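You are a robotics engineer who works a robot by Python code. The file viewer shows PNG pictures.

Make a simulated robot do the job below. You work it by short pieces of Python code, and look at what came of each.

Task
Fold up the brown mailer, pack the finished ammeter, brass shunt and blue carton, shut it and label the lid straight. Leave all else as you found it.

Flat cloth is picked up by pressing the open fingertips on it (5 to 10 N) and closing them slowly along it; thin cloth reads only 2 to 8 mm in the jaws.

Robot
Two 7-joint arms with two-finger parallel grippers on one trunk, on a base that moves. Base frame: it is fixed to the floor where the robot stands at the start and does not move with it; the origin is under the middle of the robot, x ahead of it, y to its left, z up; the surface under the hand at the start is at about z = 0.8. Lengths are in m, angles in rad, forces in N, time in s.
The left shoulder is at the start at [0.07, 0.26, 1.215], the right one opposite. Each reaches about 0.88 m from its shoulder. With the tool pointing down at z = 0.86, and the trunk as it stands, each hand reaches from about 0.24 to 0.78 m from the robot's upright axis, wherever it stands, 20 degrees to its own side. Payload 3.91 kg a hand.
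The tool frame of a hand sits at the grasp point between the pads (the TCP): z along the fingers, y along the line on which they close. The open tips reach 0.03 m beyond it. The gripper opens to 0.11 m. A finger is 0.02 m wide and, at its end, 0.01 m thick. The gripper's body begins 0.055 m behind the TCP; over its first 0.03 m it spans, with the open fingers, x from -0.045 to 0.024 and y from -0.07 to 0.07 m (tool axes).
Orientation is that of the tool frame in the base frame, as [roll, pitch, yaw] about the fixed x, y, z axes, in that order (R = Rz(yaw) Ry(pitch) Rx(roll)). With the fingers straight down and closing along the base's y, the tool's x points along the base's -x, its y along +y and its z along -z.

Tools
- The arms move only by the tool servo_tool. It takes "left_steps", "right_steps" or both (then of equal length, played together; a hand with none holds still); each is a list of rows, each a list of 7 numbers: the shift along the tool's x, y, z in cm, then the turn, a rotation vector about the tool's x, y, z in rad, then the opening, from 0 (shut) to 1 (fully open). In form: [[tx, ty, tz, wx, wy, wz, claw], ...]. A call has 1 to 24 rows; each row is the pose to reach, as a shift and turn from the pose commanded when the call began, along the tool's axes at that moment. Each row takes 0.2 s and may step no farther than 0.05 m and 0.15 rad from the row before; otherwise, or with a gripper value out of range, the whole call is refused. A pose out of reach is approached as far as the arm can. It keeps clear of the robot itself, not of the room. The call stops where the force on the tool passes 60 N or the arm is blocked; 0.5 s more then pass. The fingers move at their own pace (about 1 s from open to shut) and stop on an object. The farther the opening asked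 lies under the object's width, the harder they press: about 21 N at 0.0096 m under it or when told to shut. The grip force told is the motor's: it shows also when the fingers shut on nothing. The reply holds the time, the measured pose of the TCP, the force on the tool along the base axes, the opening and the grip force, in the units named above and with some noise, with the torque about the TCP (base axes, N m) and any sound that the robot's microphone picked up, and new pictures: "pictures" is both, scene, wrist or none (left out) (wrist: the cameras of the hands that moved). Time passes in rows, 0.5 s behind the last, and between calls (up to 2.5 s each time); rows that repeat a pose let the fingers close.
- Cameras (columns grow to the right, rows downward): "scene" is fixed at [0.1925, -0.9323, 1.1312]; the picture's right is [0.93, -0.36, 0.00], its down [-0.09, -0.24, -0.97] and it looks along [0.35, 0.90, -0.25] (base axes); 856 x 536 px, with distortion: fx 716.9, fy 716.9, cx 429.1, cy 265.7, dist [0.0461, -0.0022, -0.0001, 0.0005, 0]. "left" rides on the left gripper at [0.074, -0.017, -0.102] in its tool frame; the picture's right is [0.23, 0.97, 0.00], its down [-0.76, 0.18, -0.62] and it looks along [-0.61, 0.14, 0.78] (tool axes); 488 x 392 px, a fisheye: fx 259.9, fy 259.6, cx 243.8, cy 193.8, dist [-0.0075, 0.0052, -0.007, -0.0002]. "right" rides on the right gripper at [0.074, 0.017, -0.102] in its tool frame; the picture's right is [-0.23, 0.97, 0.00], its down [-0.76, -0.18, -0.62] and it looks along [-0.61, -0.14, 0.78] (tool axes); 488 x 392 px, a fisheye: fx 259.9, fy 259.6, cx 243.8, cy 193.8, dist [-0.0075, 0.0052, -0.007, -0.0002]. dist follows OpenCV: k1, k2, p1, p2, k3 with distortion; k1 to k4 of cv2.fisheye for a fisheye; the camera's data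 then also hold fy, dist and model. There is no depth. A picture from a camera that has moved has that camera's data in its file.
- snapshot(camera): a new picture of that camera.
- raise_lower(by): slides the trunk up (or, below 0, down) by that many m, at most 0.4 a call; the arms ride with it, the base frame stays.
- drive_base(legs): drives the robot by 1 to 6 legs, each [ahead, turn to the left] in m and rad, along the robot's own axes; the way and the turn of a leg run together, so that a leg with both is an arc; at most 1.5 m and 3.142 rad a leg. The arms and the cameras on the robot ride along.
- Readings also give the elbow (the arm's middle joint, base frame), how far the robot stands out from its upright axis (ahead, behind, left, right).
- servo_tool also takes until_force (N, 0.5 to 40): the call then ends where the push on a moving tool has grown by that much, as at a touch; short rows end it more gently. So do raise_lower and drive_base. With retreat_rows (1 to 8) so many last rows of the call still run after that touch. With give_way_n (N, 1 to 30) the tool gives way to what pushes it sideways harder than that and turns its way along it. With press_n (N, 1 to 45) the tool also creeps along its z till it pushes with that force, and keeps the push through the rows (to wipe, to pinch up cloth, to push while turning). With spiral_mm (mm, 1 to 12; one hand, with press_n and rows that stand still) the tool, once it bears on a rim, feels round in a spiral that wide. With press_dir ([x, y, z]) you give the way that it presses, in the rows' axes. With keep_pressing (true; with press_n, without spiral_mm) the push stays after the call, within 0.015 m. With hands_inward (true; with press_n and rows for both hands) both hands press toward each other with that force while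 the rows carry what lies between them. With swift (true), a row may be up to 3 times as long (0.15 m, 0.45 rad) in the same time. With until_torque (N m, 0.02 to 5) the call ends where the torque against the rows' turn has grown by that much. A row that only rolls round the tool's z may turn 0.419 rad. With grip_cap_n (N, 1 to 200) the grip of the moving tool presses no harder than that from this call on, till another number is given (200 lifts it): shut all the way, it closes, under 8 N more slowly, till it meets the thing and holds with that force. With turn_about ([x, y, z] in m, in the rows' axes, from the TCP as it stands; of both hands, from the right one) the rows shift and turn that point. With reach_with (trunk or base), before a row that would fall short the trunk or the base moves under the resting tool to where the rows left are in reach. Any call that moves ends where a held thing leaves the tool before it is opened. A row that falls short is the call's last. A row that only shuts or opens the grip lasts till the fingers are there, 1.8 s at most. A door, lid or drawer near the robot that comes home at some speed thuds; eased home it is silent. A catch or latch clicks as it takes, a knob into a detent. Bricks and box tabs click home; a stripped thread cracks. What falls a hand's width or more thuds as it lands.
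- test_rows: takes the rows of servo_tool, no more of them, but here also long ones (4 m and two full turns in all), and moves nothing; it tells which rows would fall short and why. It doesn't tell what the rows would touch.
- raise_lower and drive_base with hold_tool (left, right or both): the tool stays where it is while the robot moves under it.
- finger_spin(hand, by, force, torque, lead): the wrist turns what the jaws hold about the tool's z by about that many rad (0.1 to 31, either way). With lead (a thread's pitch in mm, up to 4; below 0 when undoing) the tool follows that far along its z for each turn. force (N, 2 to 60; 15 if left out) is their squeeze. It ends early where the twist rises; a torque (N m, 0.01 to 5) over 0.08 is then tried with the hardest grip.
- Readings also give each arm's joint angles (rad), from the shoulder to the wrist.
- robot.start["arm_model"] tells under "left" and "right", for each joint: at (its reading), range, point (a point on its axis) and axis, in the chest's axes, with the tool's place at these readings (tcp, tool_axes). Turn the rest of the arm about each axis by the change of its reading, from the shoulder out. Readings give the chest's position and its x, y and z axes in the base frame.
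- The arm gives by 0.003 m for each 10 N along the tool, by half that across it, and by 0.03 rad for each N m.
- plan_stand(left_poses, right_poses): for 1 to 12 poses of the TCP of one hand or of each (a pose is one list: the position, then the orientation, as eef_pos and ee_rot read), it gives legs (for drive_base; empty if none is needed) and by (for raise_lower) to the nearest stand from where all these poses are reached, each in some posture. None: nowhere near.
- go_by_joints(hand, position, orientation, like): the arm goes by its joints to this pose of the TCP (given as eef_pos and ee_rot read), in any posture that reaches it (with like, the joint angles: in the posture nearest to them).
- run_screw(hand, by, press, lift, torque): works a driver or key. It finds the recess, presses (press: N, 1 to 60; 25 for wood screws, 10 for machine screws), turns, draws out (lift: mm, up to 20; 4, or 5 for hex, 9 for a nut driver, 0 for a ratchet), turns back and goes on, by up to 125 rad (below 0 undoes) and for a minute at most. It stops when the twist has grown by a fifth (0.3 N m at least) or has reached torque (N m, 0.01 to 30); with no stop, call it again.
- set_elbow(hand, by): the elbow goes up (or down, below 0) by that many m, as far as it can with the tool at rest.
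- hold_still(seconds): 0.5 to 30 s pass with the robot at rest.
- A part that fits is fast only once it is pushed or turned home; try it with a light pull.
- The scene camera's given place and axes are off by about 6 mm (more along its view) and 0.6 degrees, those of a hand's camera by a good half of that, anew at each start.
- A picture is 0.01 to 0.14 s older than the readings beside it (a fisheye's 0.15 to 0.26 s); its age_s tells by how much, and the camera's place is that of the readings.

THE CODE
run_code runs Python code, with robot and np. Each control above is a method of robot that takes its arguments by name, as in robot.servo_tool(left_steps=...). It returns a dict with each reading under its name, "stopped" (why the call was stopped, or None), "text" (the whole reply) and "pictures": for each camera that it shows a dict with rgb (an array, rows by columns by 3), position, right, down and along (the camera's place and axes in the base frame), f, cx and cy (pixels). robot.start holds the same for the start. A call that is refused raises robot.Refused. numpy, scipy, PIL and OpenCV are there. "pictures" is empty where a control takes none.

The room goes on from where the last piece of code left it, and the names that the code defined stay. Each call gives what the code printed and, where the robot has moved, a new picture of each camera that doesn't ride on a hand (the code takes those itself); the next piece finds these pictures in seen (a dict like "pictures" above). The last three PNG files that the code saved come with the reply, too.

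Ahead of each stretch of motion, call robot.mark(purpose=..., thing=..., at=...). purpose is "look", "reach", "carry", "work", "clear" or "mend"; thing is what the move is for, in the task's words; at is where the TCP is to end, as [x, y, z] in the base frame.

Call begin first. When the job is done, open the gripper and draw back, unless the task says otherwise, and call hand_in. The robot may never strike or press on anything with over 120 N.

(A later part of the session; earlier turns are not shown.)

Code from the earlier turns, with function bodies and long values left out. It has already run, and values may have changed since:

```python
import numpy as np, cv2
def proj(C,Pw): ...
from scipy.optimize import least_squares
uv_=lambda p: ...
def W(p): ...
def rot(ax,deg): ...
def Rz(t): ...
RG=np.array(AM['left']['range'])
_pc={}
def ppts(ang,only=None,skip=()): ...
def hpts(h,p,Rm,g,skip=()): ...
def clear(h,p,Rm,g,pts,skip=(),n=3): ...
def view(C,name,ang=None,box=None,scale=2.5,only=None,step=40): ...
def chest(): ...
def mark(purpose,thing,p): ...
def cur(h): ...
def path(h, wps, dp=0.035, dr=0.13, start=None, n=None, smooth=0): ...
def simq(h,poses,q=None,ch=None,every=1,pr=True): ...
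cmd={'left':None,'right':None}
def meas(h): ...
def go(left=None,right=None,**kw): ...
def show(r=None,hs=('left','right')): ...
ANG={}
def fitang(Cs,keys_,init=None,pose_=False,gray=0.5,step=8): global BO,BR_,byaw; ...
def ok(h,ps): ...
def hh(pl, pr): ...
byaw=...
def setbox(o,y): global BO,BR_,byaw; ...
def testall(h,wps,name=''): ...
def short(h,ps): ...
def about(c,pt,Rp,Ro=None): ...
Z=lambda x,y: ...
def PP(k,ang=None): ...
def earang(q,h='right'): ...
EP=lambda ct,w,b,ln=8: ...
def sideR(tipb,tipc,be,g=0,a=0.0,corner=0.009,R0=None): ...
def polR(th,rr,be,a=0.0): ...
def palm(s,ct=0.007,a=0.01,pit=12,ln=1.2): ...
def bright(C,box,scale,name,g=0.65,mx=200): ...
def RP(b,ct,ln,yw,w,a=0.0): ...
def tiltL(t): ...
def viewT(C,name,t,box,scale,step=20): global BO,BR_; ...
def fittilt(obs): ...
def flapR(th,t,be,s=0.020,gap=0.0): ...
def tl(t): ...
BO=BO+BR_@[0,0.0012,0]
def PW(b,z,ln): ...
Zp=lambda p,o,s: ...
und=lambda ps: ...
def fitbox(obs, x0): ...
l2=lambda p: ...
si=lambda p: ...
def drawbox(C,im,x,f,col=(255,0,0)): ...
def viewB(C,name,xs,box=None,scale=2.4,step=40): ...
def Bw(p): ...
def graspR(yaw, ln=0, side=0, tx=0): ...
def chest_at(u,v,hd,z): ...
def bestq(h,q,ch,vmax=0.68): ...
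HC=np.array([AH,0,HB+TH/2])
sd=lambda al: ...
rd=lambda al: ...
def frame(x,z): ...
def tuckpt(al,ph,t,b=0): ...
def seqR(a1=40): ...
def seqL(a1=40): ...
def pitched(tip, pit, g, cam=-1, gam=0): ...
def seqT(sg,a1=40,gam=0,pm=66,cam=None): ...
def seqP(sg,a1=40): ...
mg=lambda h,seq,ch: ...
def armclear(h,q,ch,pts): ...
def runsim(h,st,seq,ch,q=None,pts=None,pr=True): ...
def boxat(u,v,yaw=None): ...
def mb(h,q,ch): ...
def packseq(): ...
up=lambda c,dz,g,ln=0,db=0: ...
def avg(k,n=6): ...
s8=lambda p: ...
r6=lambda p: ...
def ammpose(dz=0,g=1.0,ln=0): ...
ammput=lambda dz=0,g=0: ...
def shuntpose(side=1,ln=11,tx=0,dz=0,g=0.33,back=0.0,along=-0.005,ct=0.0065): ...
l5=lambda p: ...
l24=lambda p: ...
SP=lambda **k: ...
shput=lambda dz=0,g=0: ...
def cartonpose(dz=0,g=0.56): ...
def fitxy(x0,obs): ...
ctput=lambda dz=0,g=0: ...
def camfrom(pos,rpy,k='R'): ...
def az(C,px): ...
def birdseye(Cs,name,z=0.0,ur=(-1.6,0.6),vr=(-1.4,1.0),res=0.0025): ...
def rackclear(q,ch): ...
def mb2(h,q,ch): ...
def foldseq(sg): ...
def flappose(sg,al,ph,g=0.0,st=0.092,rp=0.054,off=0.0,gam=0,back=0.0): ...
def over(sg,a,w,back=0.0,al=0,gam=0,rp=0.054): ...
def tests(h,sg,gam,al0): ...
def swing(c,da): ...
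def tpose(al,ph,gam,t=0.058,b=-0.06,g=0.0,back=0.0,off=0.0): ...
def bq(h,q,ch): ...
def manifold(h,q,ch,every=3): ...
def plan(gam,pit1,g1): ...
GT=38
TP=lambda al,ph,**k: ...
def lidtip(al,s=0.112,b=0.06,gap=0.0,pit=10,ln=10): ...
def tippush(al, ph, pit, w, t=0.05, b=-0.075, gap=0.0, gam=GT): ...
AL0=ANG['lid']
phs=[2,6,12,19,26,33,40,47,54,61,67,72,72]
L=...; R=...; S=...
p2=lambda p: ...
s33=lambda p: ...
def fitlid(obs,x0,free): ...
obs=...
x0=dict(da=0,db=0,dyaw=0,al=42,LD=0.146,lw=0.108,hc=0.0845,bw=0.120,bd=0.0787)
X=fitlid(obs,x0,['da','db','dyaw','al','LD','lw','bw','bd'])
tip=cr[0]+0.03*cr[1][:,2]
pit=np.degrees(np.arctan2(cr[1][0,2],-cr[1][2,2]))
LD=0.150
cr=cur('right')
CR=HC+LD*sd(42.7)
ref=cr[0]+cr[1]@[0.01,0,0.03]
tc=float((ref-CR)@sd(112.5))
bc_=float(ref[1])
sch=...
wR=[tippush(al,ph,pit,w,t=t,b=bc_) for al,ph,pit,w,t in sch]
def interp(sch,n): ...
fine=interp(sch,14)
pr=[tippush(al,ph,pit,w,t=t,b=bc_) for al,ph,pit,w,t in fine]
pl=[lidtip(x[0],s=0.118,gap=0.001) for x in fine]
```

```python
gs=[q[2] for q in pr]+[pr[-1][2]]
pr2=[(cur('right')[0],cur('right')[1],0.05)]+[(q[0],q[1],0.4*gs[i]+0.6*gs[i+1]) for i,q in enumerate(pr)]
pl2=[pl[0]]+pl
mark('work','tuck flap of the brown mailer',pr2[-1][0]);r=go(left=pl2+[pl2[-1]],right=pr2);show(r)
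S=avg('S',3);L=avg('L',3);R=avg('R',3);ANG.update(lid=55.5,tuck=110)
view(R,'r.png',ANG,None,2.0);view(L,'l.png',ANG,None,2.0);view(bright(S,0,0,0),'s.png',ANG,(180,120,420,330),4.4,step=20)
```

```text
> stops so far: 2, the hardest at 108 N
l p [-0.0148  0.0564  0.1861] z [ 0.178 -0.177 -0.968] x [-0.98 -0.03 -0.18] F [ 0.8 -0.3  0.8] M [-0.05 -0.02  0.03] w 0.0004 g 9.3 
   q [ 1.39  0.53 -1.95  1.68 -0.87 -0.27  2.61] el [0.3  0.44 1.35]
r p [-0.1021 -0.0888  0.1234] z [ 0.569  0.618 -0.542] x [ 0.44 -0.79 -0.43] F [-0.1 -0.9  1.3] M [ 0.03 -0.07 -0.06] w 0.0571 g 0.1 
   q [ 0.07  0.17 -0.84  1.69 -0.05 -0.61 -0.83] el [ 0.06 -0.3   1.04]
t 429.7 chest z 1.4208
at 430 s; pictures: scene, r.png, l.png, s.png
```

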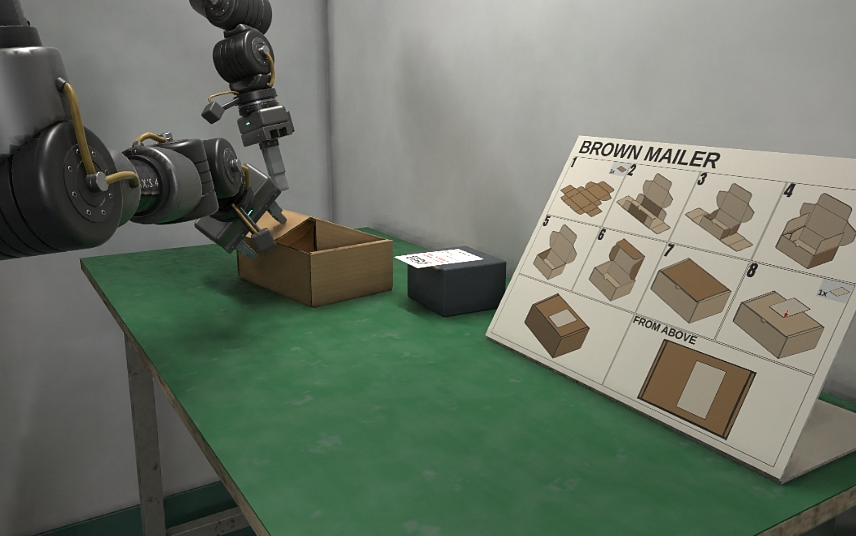

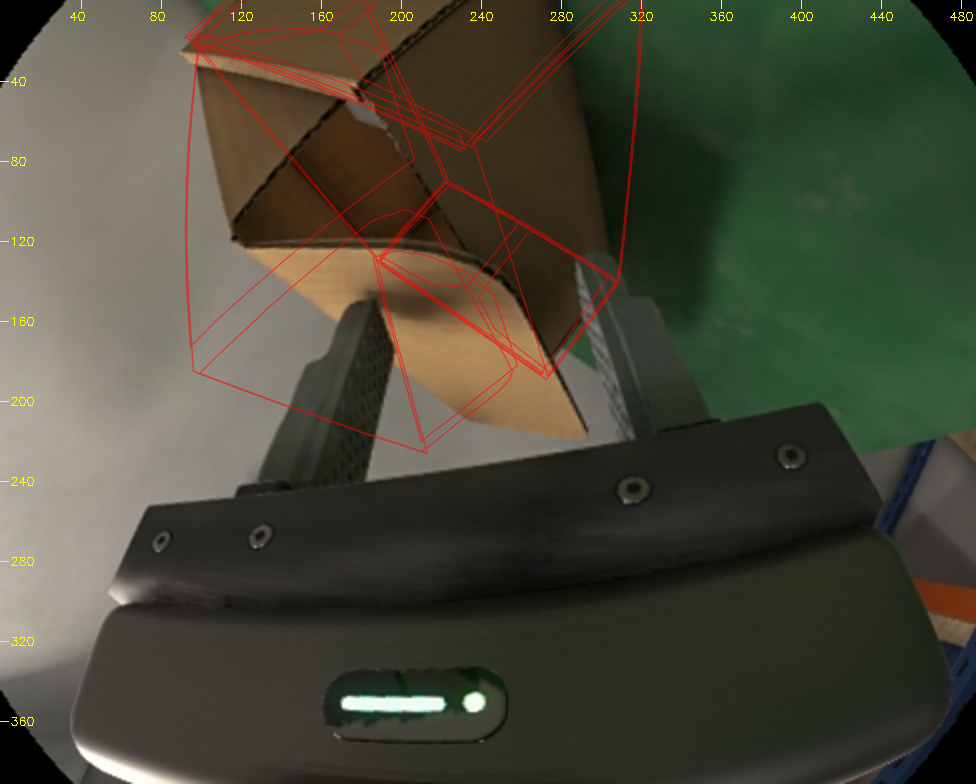

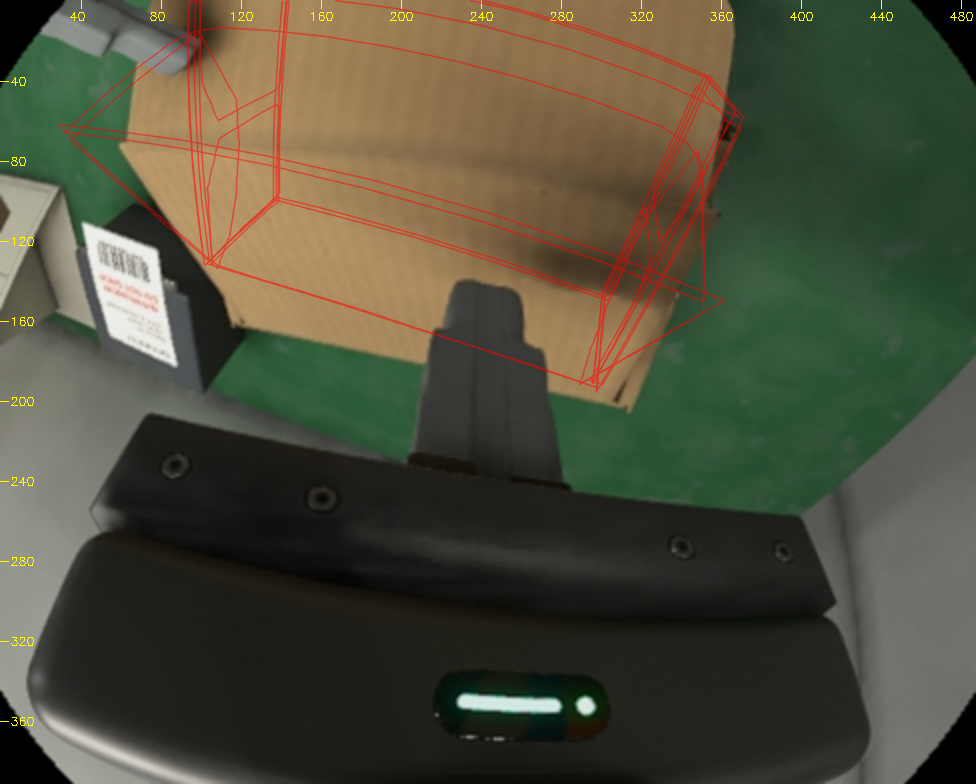

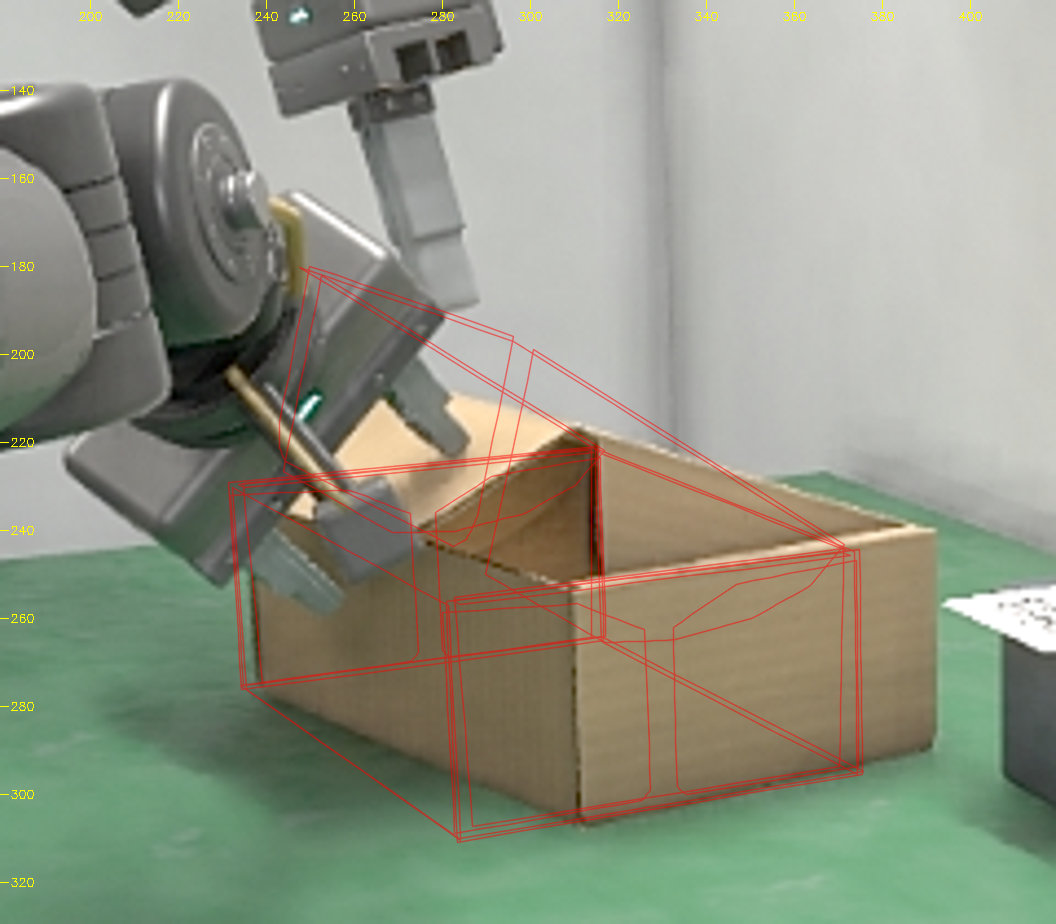

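```python
s44=lambda p:Zp(p,(180,120),4.4)
def fitlid(obs,x0,free):
    def pt(x,k):
        H_=np.array([x['bd']-0.0015,0,x['hc']])
        if k[0]=='lid': q=H_+(x['LD'] if k[1] is None else k[1])*sd(x['al'])+k[2]*rd(x['al'])+[0,k[3]*x['lw'],0]
        elif k[0]=='tuck': q=H_+x['LD']*sd(x['al'])+k[1]*sd(x['al']+x['ph'])+[0,k[2],0]
        else: q=np.array([k[1]*x['bd'],k[2]*x['bw'],k[3]])
        return Rz(np.radians(x['dyaw']))@q+[x['da'],x['db'],0]
    def f(v):
        x={**x0,**dict(zip(free,v))};return np.concatenate([proj(C,W(pt(x,k))[None])[0]-px for C,k,px in obs])
    so=least_squares(f,[x0[k] for k in free],x_scale=[1 if k in('al','dyaw','ph') else 0.002 for k in free]);x={**x0,**dict(zip(free,so.x))};print({k:round(float(v),4) for k,v in x.items()},so.fun.round(1));return x
def applyfit(X):
    setbox(W(np.array([X['da'],X['db'],0])),byaw+np.radians(X['dyaw']));ANG.update(lid=round(X['al'],1),tuck=round(X['ph'],1));cmd['left']=cmd['right']=None
obs=[(R,('lid',None,0,-1),p2((233,239))),(R,('box',-1,-1,0.086),p2((357,84))),(R,('box',1,-1,0.086),p2((181,53))),(R,('tuck',0.073,0.093),p2((587,436))),
     (L,('lid',None,0,-1),p2((120,145))),(L,('lid',None,0,1),p2((718,215))),(L,('box',1,1,0.086),p2((629,411))),(L,('box',1,-1,0.086),p2((231,328))),
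     (S,('lid',None,0,-1),s44((578,427))),(S,('box',-1,-1,0),s44((581,826))),(S,('box',1,-1,0),s44((934,747))),(S,('box',1,-1,0.086),s44((934,531))),(S,('box',-1,-1,0.086),s44((574,588))),(S,('box',-1,1,0),s44((258,684)))]
x0=dict(da=0.03,db=0,dyaw=10,al=73,ph=45,LD=0.150,lw=0.107,hc=0.0845,bw=0.1205,bd=0.078)
X=fitlid(obs,x0,['da','db','dyaw','al','ph']);applyfit(X);print(uv_(BO),np.degrees(byaw),[uv_(W(np.array([0.079,-0.12,0])))])
show(None);view(R,'r.png',ANG,None,2.0);view(L,'l.png',ANG,None,2.0);view(bright(S,0,0,0),'s.png',ANG,(180,120,420,330),4.4,step=20)
```

```text
{'da': 0.0227, 'db': 0.0099, 'dyaw': 8.0324, 'al': 69.746, 'ph': 46.3876, 'LD': 0.15, 'lw': 0.107, 'hc': 0.0845, 'bw': 0.1205, 'bd': 0.078} [-2.7  0.8 -4.8  0.8 -5.2 -1.1 -3.4 -0.6  3.5 -3.2  1.5 -0.7  2.4  0.8
  1.  -2.5 -1.3  0.4 -2.   1.1 -0.2  0.8 -0.5 -1.1 -2.4 -0.3 -1.   1.1]
[0.4805 0.1684 0.8   ] 19.315285091171145 [array([0.5785, 0.0633, 0.8   ])]
l p [-0.0306  0.0513  0.1861] z [ 0.152 -0.2   -0.968] x [-0.98  0.11 -0.18] F [ 0.7 -0.4  0.8] M [-0.05 -0.02  0.03] w 0.0004 g 9.3 
   q [ 1.39  0.53 -1.95  1.68 -0.87 -0.27  2.61] el [0.3  0.44 1.35]
r p [-0.1373 -0.0803  0.1234] z [ 0.65   0.533 -0.542] x [ 0.33 -0.84 -0.43] F [-0.2 -0.9  1.3] M [ 0.02 -0.07 -0.06] w 0.0571 g 0.1 
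   q [ 0.07  0.17 -0.84  1.69 -0.05 -0.61 -0.83] el [ 0.06 -0.3   1.04]
t 429.7 chest z 1.4208
at 430 s; pictures: r.png, l.png, s.png
```

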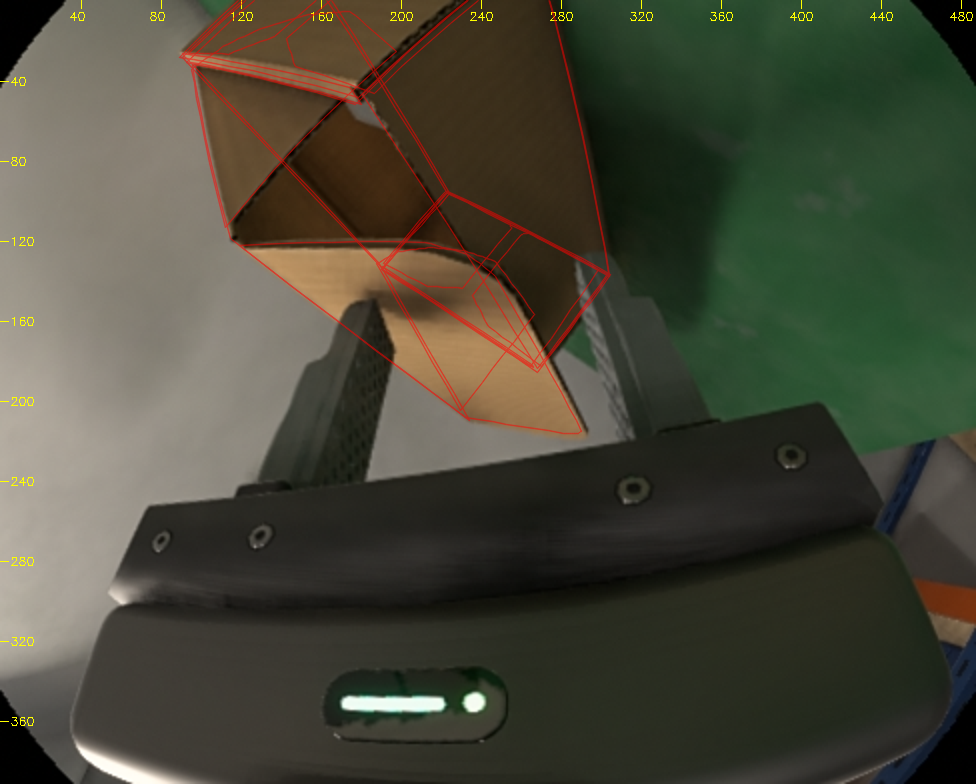

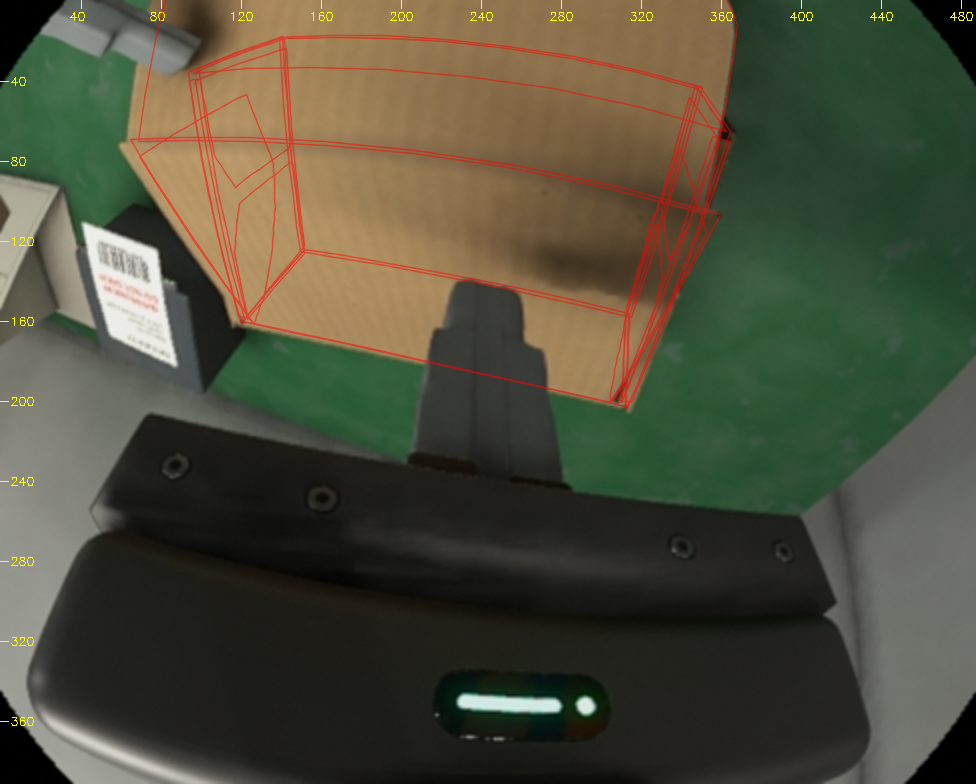

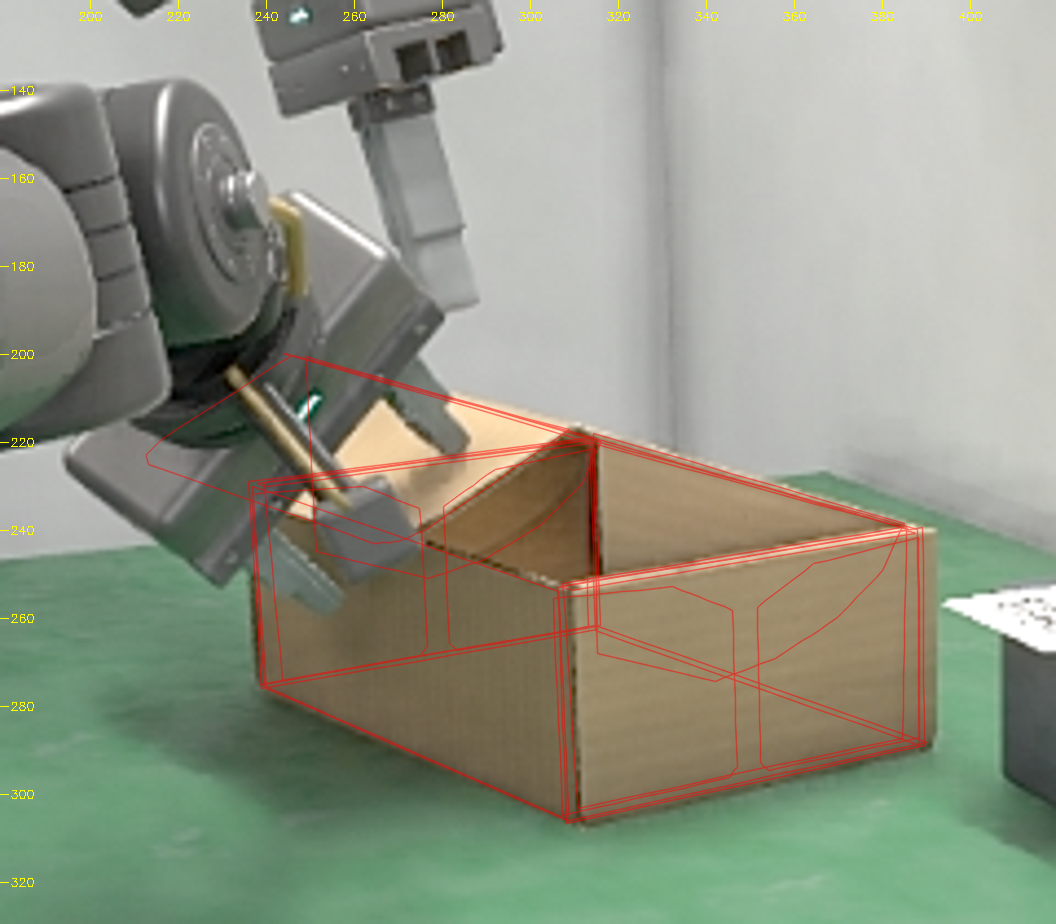

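```python
show()
print(ANG)
```

```text
l p [-0.0306  0.0513  0.1861] z [ 0.152 -0.2   -0.968] x [-0.98  0.11 -0.18] F [ 0.7 -0.4  0.8] M [-0.05 -0.02  0.03] w 0.0004 g 9.3 
   q [ 1.39  0.53 -1.95  1.68 -0.87 -0.27  2.61] el [0.3  0.44 1.35]
r p [-0.1373 -0.0803  0.1234] z [ 0.65   0.533 -0.542] x [ 0.33 -0.84 -0.43] F [-0.2 -0.9  1.3] M [ 0.02 -0.07 -0.06] w 0.0571 g 0.1 
   q [ 0.07  0.17 -0.84  1.69 -0.05 -0.61 -0.83] el [ 0.06 -0.3   1.04]
t 429.7 chest z 1.4208
{'back': 89.9, 'lid': np.float64(69.7), 'dL': 91, 'tuck': np.float64(46.4), 'eBL': 90, 'eBR': 90, 'front': 89.5, 'eFL': 90, 'eFR': 90, 'oL': 90, 'sL': 90, 'iL': 90, 'dR': 91, 'oR': 90, 'sR': 90, 'iR': 90}
at 430 s; pictures: none, as the robot has not moved
```

```python
CS=avg('S',4);CL=avg('L',4);CR=avg('R',4)
view(CS,'s.png',None,(100,30,520,330),2.6)
view(CL,'l.png',None,None,2.2)
view(CR,'r.png',None,None,2.2)
```

```text
at 430 s; pictures: s.png, l.png, r.png
```

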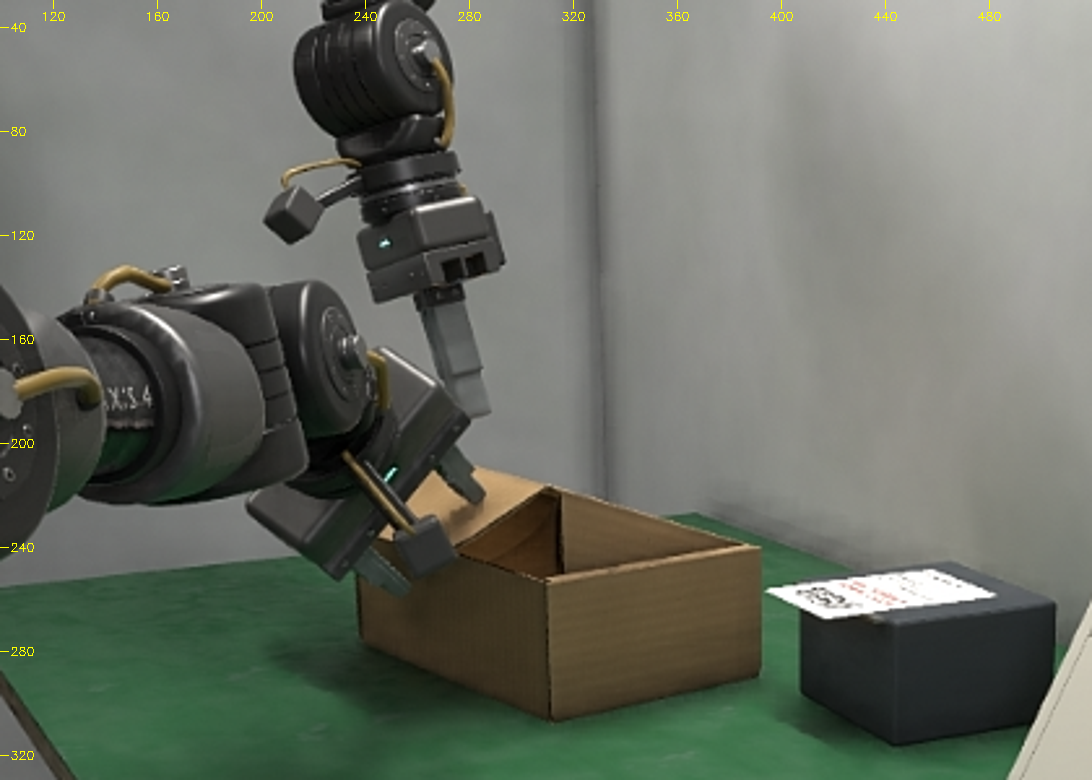

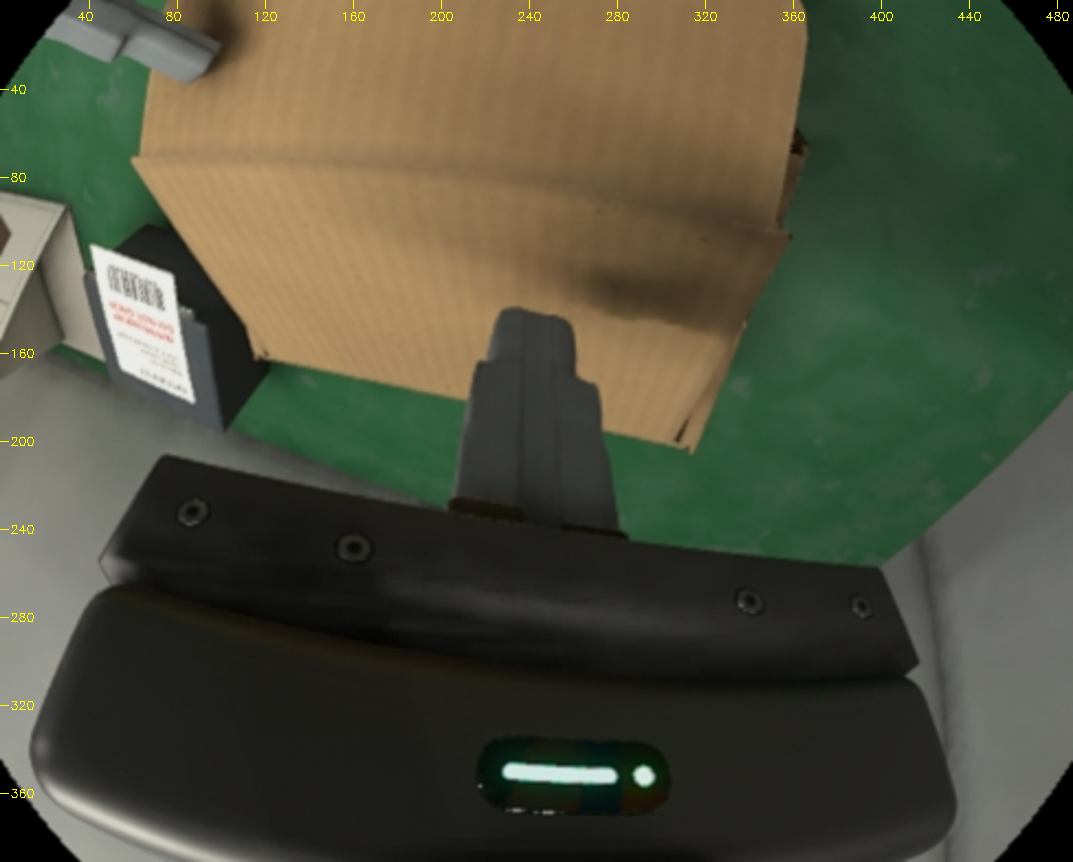

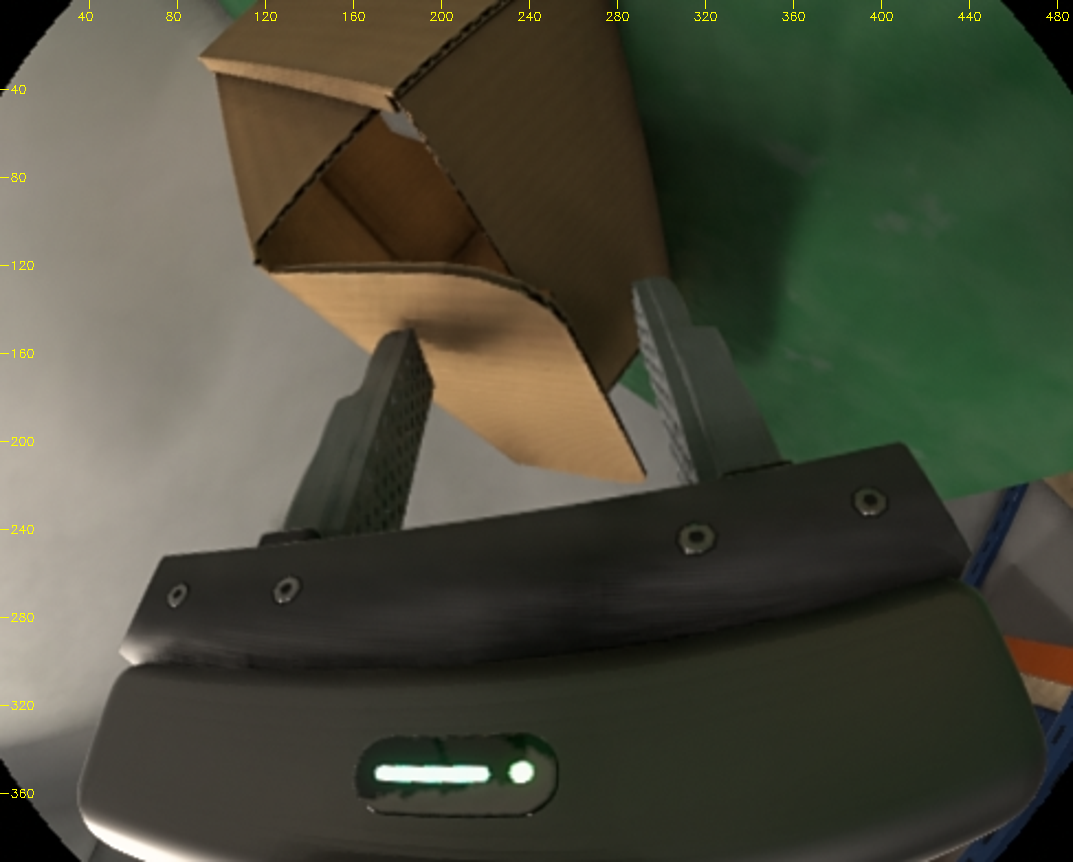

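```python
print(sch,GT)
view(CS,'s.png',ANG,(180,150,420,330),4.4,only=['lid','tuck','oR','front','back'])
view(CR,'r.png',ANG,(60,0,380,260),3.2,only=['lid','tuck','oR','front','dR'])
view(CL,'l.png',ANG,(40,0,400,240),3.0,only=['lid','tuck','back'])
def backstop(lean=5,b=-0.025,c=0.068,gap=0.002,g=1.0):
    Rm=frame([-1,0,0],[-np.sin(np.radians(lean)),0,-np.cos(np.radians(lean))])
    return (np.array([0.0787+gap,b,c])-Rm@[0.01,0,0.03],Rm,g)
ch=chest()
for lean in(0,5,10):
    q=backstop(lean);print(lean,q[0].round(3))
    for al in(40,45): print('  ',al,clear('left',*q,ppts({**ANG,'lid':al}),n=4))
    simq('left',path('left',[q]),every=99)
    testall('left',[q])
```

```text
[(42.7, 70, 112.5, 0.003, 0.04829866475959351), (42.7, 71, 106, 0.014, 0.04829866475959351), (42.8, 76, 97, 0.028, 0.04829866475959351), (43.2, 84, 86, 0.04, 0.04829866475959351), (44.2, 93, 74, 0.05, 0.04829866475959351), (46, 102, 62, 0.056, 0.04829866475959351), (49, 108, 53, 0.058, 0.04829866475959351), (52, 111, 48, 0.058, 0.04829866475959351), (55.5, 111.5, 46, 0.058, 0.04829866475959351)] 38
0 [ 0.091 -0.025  0.098]
   40 [(0.0019, 'tip+', 'back'), (0.0019, 'tip+', 'lid'), (0.0019, 'tip-', 'back'), (0.0019, 'tip-', 'lid')]
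   45 [(0.0019, 'tip+', 'back'), (0.0019, 'tip+', 'lid'), (0.0019, 'tip-', 'back'), (0.0019, 'tip-', 'lid')]
   4 e0.021 [ 1.22 -0.19 -2.55  0.34 -0.75  0.63  2.68] el [0.31 0.18 1.26]
 left hand would fall short: row 1 (row 1: joint 3 at its end (1 is at the shoulder); short by 0.017 m and 0.035 rad; another posture of the arm reaches the last pose; with reach_with the robot looks for a place from which the rows are in reach)
5 [ 0.093 -0.025  0.097]
   40 [(0.0019, 'tip+', 'back'), (0.0019, 'tip-', 'back'), (0.0033, 'tip+', 'lid'), (0.0033, 'tip-', 'lid')]
   45 [(0.0019, 'tip+', 'back'), (0.0019, 'tip-', 'back'), (0.0033, 'tip+', 'lid'), (0.0033, 'tip-', 'lid')]
   4 e0.041 [ 1.24 -0.17 -2.55  0.37 -0.74  0.71  2.7 ] el [0.32 0.19 1.27]
 left hand would fall short: row 1 (row 1: joint 3 at its end (1 is at the shoulder); short by 0.03 m and 0.052 rad; the last pose is in reach with the trunk moved by -0.05 m; with reach_with the robot looks for a place from which the rows are in reach)
10 [ 0.096 -0.025  0.096]
   40 [(0.0019, 'tip+', 'back'), (0.0019, 'tip-', 'back'), (0.0047, 'tip+', 'lid'), (0.0047, 'tip-', 'lid')]
   45 [(0.0019, 'tip+', 'back'), (0.0019, 'tip-', 'back'), (0.0047, 'tip+', 'lid'), (0.0047, 'tip-', 'lid')]
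   4 e0.061 [ 1.25 -0.17 -2.55  0.38 -0.72  0.8   2.72] el [0.32 0.19 1.27]
 left hand would fall short: row 1 (row 1: joint 3 at its end (1 is at the shoulder); short by 0.042 m and 0.105 rad; the last pose is in reach with the trunk moved by -0.1 m; with reach_with the robot looks for a place from which the rows are in reach)
at 430 s; pictures: scene, s.png, r.png, l.png
```

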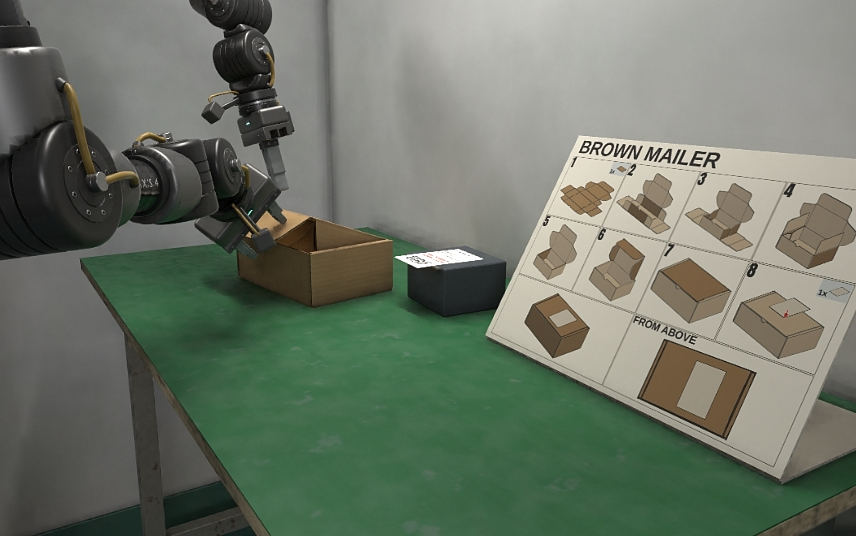

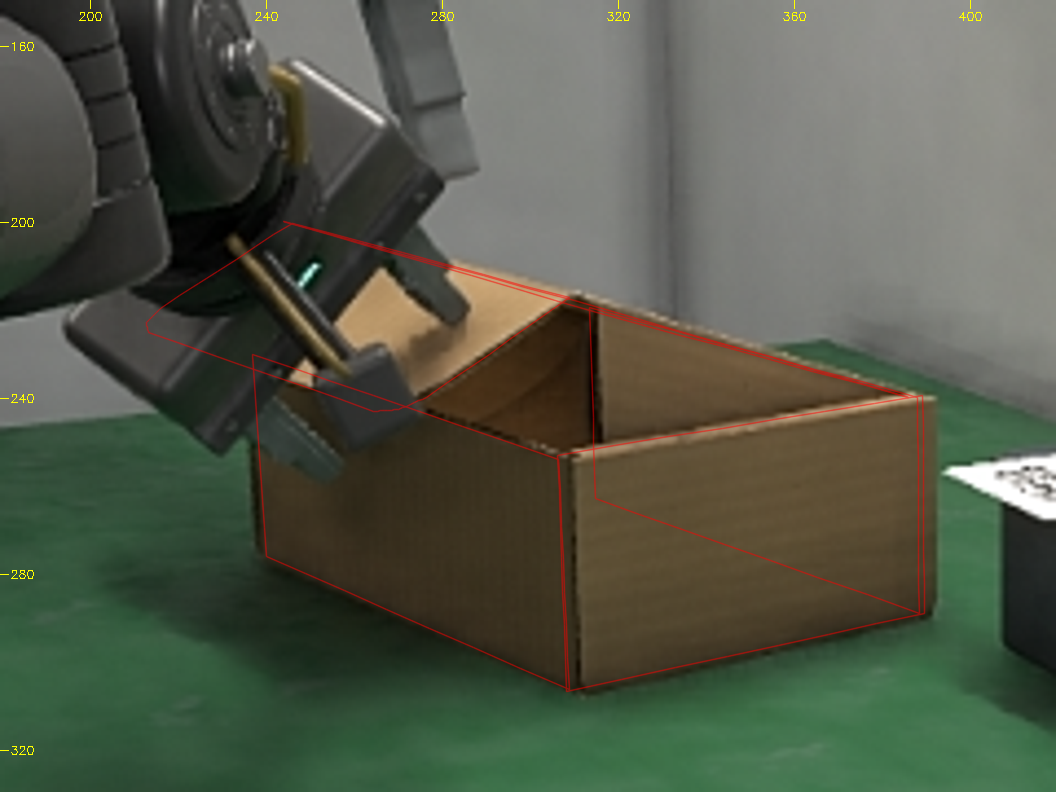

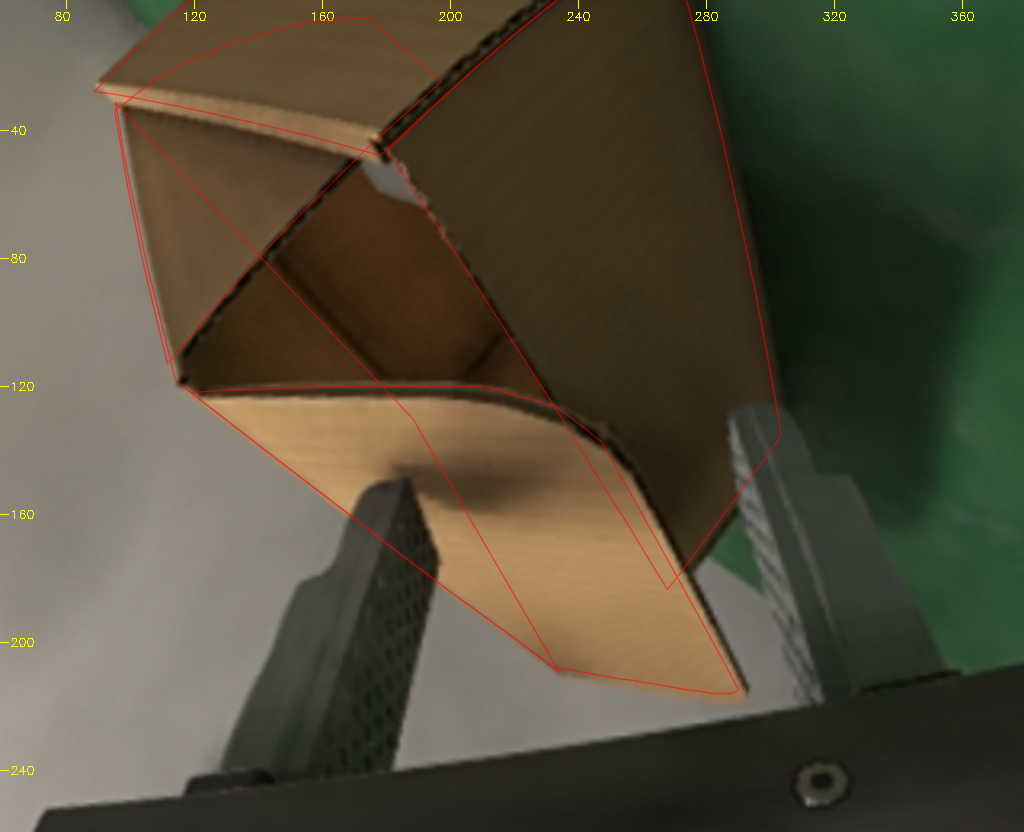

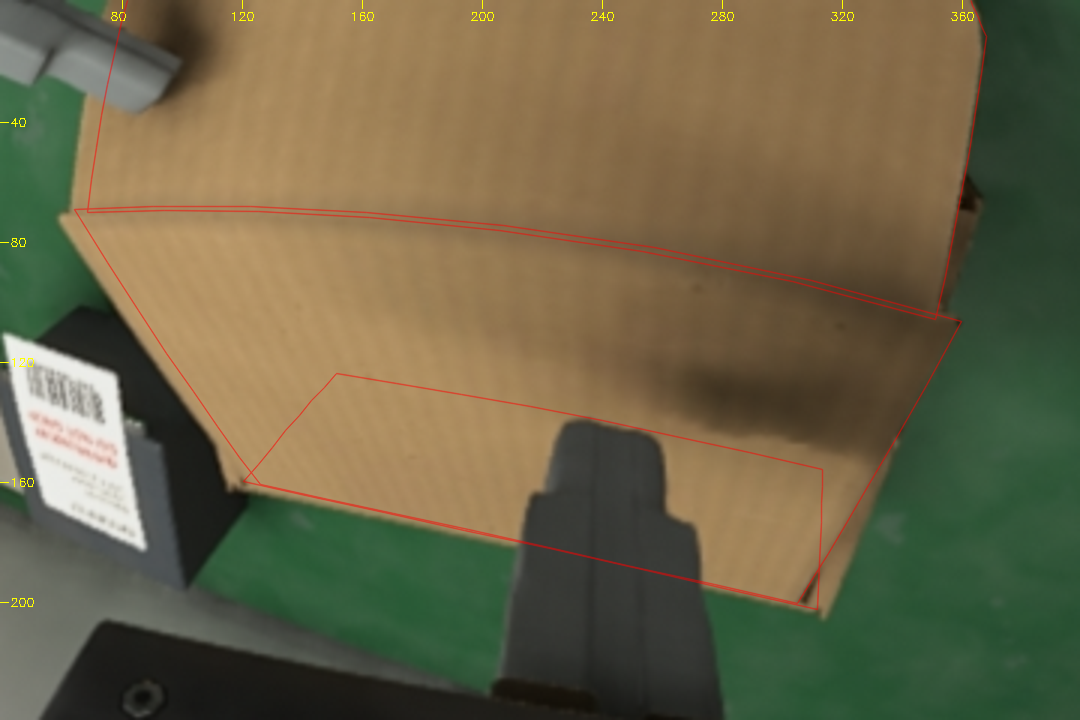

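```python
print(RG)
def edgehold(al,ph,pit,w,dep=0.026,b=-0.07,gam=GT,gap=0.0):
    # lower pad under the tuck's free edge, edge 'dep' up from the fingertip
    Rm=pitched(np.zeros(3),pit,0,-1,gam)[1];sy=np.sign(Rm[:,1]@rd(pit))
    e=tuckpt(al,ph,0.075,b)+(0.0015+gap)*rd(pit)
    return (e-Rm@[0,sy*w/2,0.03-dep],Rm,w/0.11)
c0=cur('right');print(c0[0],c0[2]*0.11)
e0=tuckpt(69.7,46.4,0.075,0);Rm=c0[1];
# where the edge crosses the tool's y-z plane
bb=-((e0-c0[0])@Rm[:,0])/Rm[1,0];print('edge in tool',Rm.T@(e0+[0,bb,0]-c0[0]),bb)
for g_ in(32,38): print(g_,edgehold(69.7,46.4,50,0.057,dep=0.034,b=bb,gam=g_)[0])
```

```text
[[-1.15192  2.96706]
 [-0.40143  2.56563]
 [-2.56563  2.56563]
 [ 0.03491  2.51327]
 [-1.46608  1.46608]
 [-2.00713  2.00713]
 [-3.00197  3.00197]]
[-0.13728066 -0.08026527  0.12340955] 0.05800000000000001
edge in tool [-1.73472348e-18  1.12064790e-02  2.17234457e-02] -0.06756299545527424
32 [-0.11088157 -0.06544332  0.12204765]
38 [-0.11106554 -0.06510035  0.12220202]
at 430 s; pictures: none, as the robot has not moved
```

```python
lift=[(69.7,46.4,62,0.057,0.016),(60,44,76,0.04,0.02),(50,43,86,0.025,0.022),(44,44,88,0.010,0.022)]
bT=-0.065
seqL=[edgehold(*k,b=bT-0.005) for k in lift]
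seqF=[tpose(44,ph,GT,b=bT+0.008) for ph in(44,56,68)]
sch2=[(44,68,112,0.003),(44,70,106,0.014),(44,76,97,0.028),(44.2,84,86,0.04),(45,93,74,0.05),(46.5,102,62,0.056),(49,108,53,0.058),(52,111,48,0.058),(55.5,111.5,46,0.058),(62,111,46,0.058),(68,110,46,0.058)]
seqP=[tippush(*k,t=0.0485,b=bT) for k in sch2]
print([s[0].round(3) for s in (seqL[-1],seqF[0],seqF[-1],seqP[0])])
cp,cR=chest()
for dz in(0,-0.06,-0.1,-0.14):
    ch=(cp+[0,0,dz],cR);print('dz',dz)
    q=simq('right',[cur('right')],ch=ch,pr=False)[-1]
    runsim('right',cur('right'),[seqL[0],seqL[-1],seqF[-1],seqP[3],seqP[6],seqP[-1]],ch,q=q)
    q=simq('left',[cur('left')],ch=ch,pr=False)[-1]
    for lean in(0,5):runsim('left',cur('left'),[backstop(lean,b=-0.03)],ch,q=q)
```

```text
[array([-0.108, -0.075,  0.199]), array([-0.109, -0.075,  0.195]), array([-0.103, -0.075,  0.162]), array([-0.1  , -0.076,  0.163])]
dz 0
   0 e0.000 m0.58 [ 0.1   0.22 -0.91  1.62 -0.   -0.33 -1.02] elv-0.31 None None
   1 e0.000 m0.61 [ 0.11  0.21 -0.95  1.61  0.18 -0.   -1.33] elv-0.31 None None
   2 e0.000 m0.50 [ 0.17  0.1  -0.99  1.14  0.29  0.66 -1.49] elv-0.27 None None
   3 e0.000 m0.52 [ 0.13  0.16 -0.94  1.4   0.16  0.13 -1.29] elv-0.28 None None
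   4 e0.000 m0.57 [ 0.2   0.18 -0.85  1.58 -0.18 -0.47 -0.84] elv-0.30 None None
   5 e0.000 m0.57 [ 0.19  0.17 -0.84  1.48 -0.25 -0.45 -0.76] elv-0.30 None None
   0 e0.017 m0.02 [ 1.17 -0.23 -2.55  0.21 -0.79  0.67  2.62] elv0.43 None None
   0 e0.032 m0.02 [ 1.2  -0.21 -2.55  0.25 -0.78  0.76  2.65] elv0.43 None None
dz -0.06
   0 e0.000 m0.60 [ 0.11  0.24 -0.88  1.82 -0.04 -0.52 -0.99] elv-0.31 None None
   1 e0.000 m0.62 [ 0.11  0.22 -0.92  1.81  0.15 -0.19 -1.35] elv-0.32 None None
   2 e0.000 m0.57 [ 0.15  0.17 -0.97  1.43  0.24  0.45 -1.55] elv-0.30 None None
   3 e0.000 m0.58 [ 0.12  0.2  -0.91  1.63  0.13 -0.06 -1.31] elv-0.30 None None
   4 e0.000 m0.60 [ 0.22  0.2  -0.81  1.77 -0.26 -0.65 -0.75] elv-0.31 None None
   5 e0.000 m0.60 [ 0.2   0.19 -0.81  1.69 -0.33 -0.63 -0.67] elv-0.31 None None
   0 e0.000 m0.02 [ 1.31 -0.21 -2.55  0.34 -0.87  0.7   2.62] elv0.44 None None
   0 e0.016 m0.02 [ 1.35 -0.18 -2.55  0.43 -0.83  0.76  2.68] elv0.44 None None
dz -0.1
   0 e0.000 m0.54 [ 0.13  0.24 -0.86  1.93 -0.08 -0.64 -0.96] elv-0.31 None None
   1 e0.000 m0.57 [ 0.12  0.21 -0.89  1.93  0.12 -0.32 -1.35] elv-0.32 None None
   2 e0.000 m0.59 [ 0.14  0.19 -0.93  1.58  0.2   0.32 -1.57] elv-0.31 None None
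   3 e0.000 m0.60 [ 0.12  0.2  -0.88  1.76  0.1  -0.19 -1.32] elv-0.31 None None
   4 e0.000 m0.60 [ 0.25  0.2  -0.79  1.87 -0.34 -0.76 -0.66] elv-0.31 None None
   5 e0.000 m0.60 [ 0.23  0.2  -0.78  1.8  -0.42 -0.74 -0.58] elv-0.31 None None
   0 e0.000 m0.24 [ 1.39 -0.16 -2.26  0.41 -1.09  0.5   2.43] elv0.44 None None
   0 e0.007 m0.02 [ 1.41 -0.19 -2.55  0.44 -0.91  0.8   2.63] elv0.44 None None
dz -0.14
   0 e0.000 m0.45 [ 0.16  0.23 -0.83  2.04 -0.14 -0.77 -0.91] elv-0.30 None None
   1 e0.000 m0.47 [ 0.13  0.19 -0.85  2.03  0.08 -0.45 -1.35] elv-0.31 None None
   2 e0.000 m0.54 [ 0.13  0.19 -0.89  1.72  0.15  0.2  -1.6 ] elv-0.31 None None
   3 e0.000 m0.59 [ 0.12  0.19 -0.84  1.88  0.06 -0.31 -1.33] elv-0.31 None None
   4 e0.000 m0.54 [ 0.29  0.19 -0.75  1.97 -0.47 -0.86 -0.54] elv-0.31 None None
   5 e0.000 m0.57 [ 0.27  0.2  -0.75  1.9  -0.54 -0.84 -0.45] elv-0.31 None None
   0 e0.000 m0.20 [ 1.49 -0.09 -2.13  0.6  -1.16  0.4   2.46] elv0.45 None None
   0 e0.000 m0.03 [ 1.47 -0.21 -2.53  0.42 -1.01  0.84  2.56] elv0.45 None None
at 430 s; pictures: none, as the robot has not moved
```

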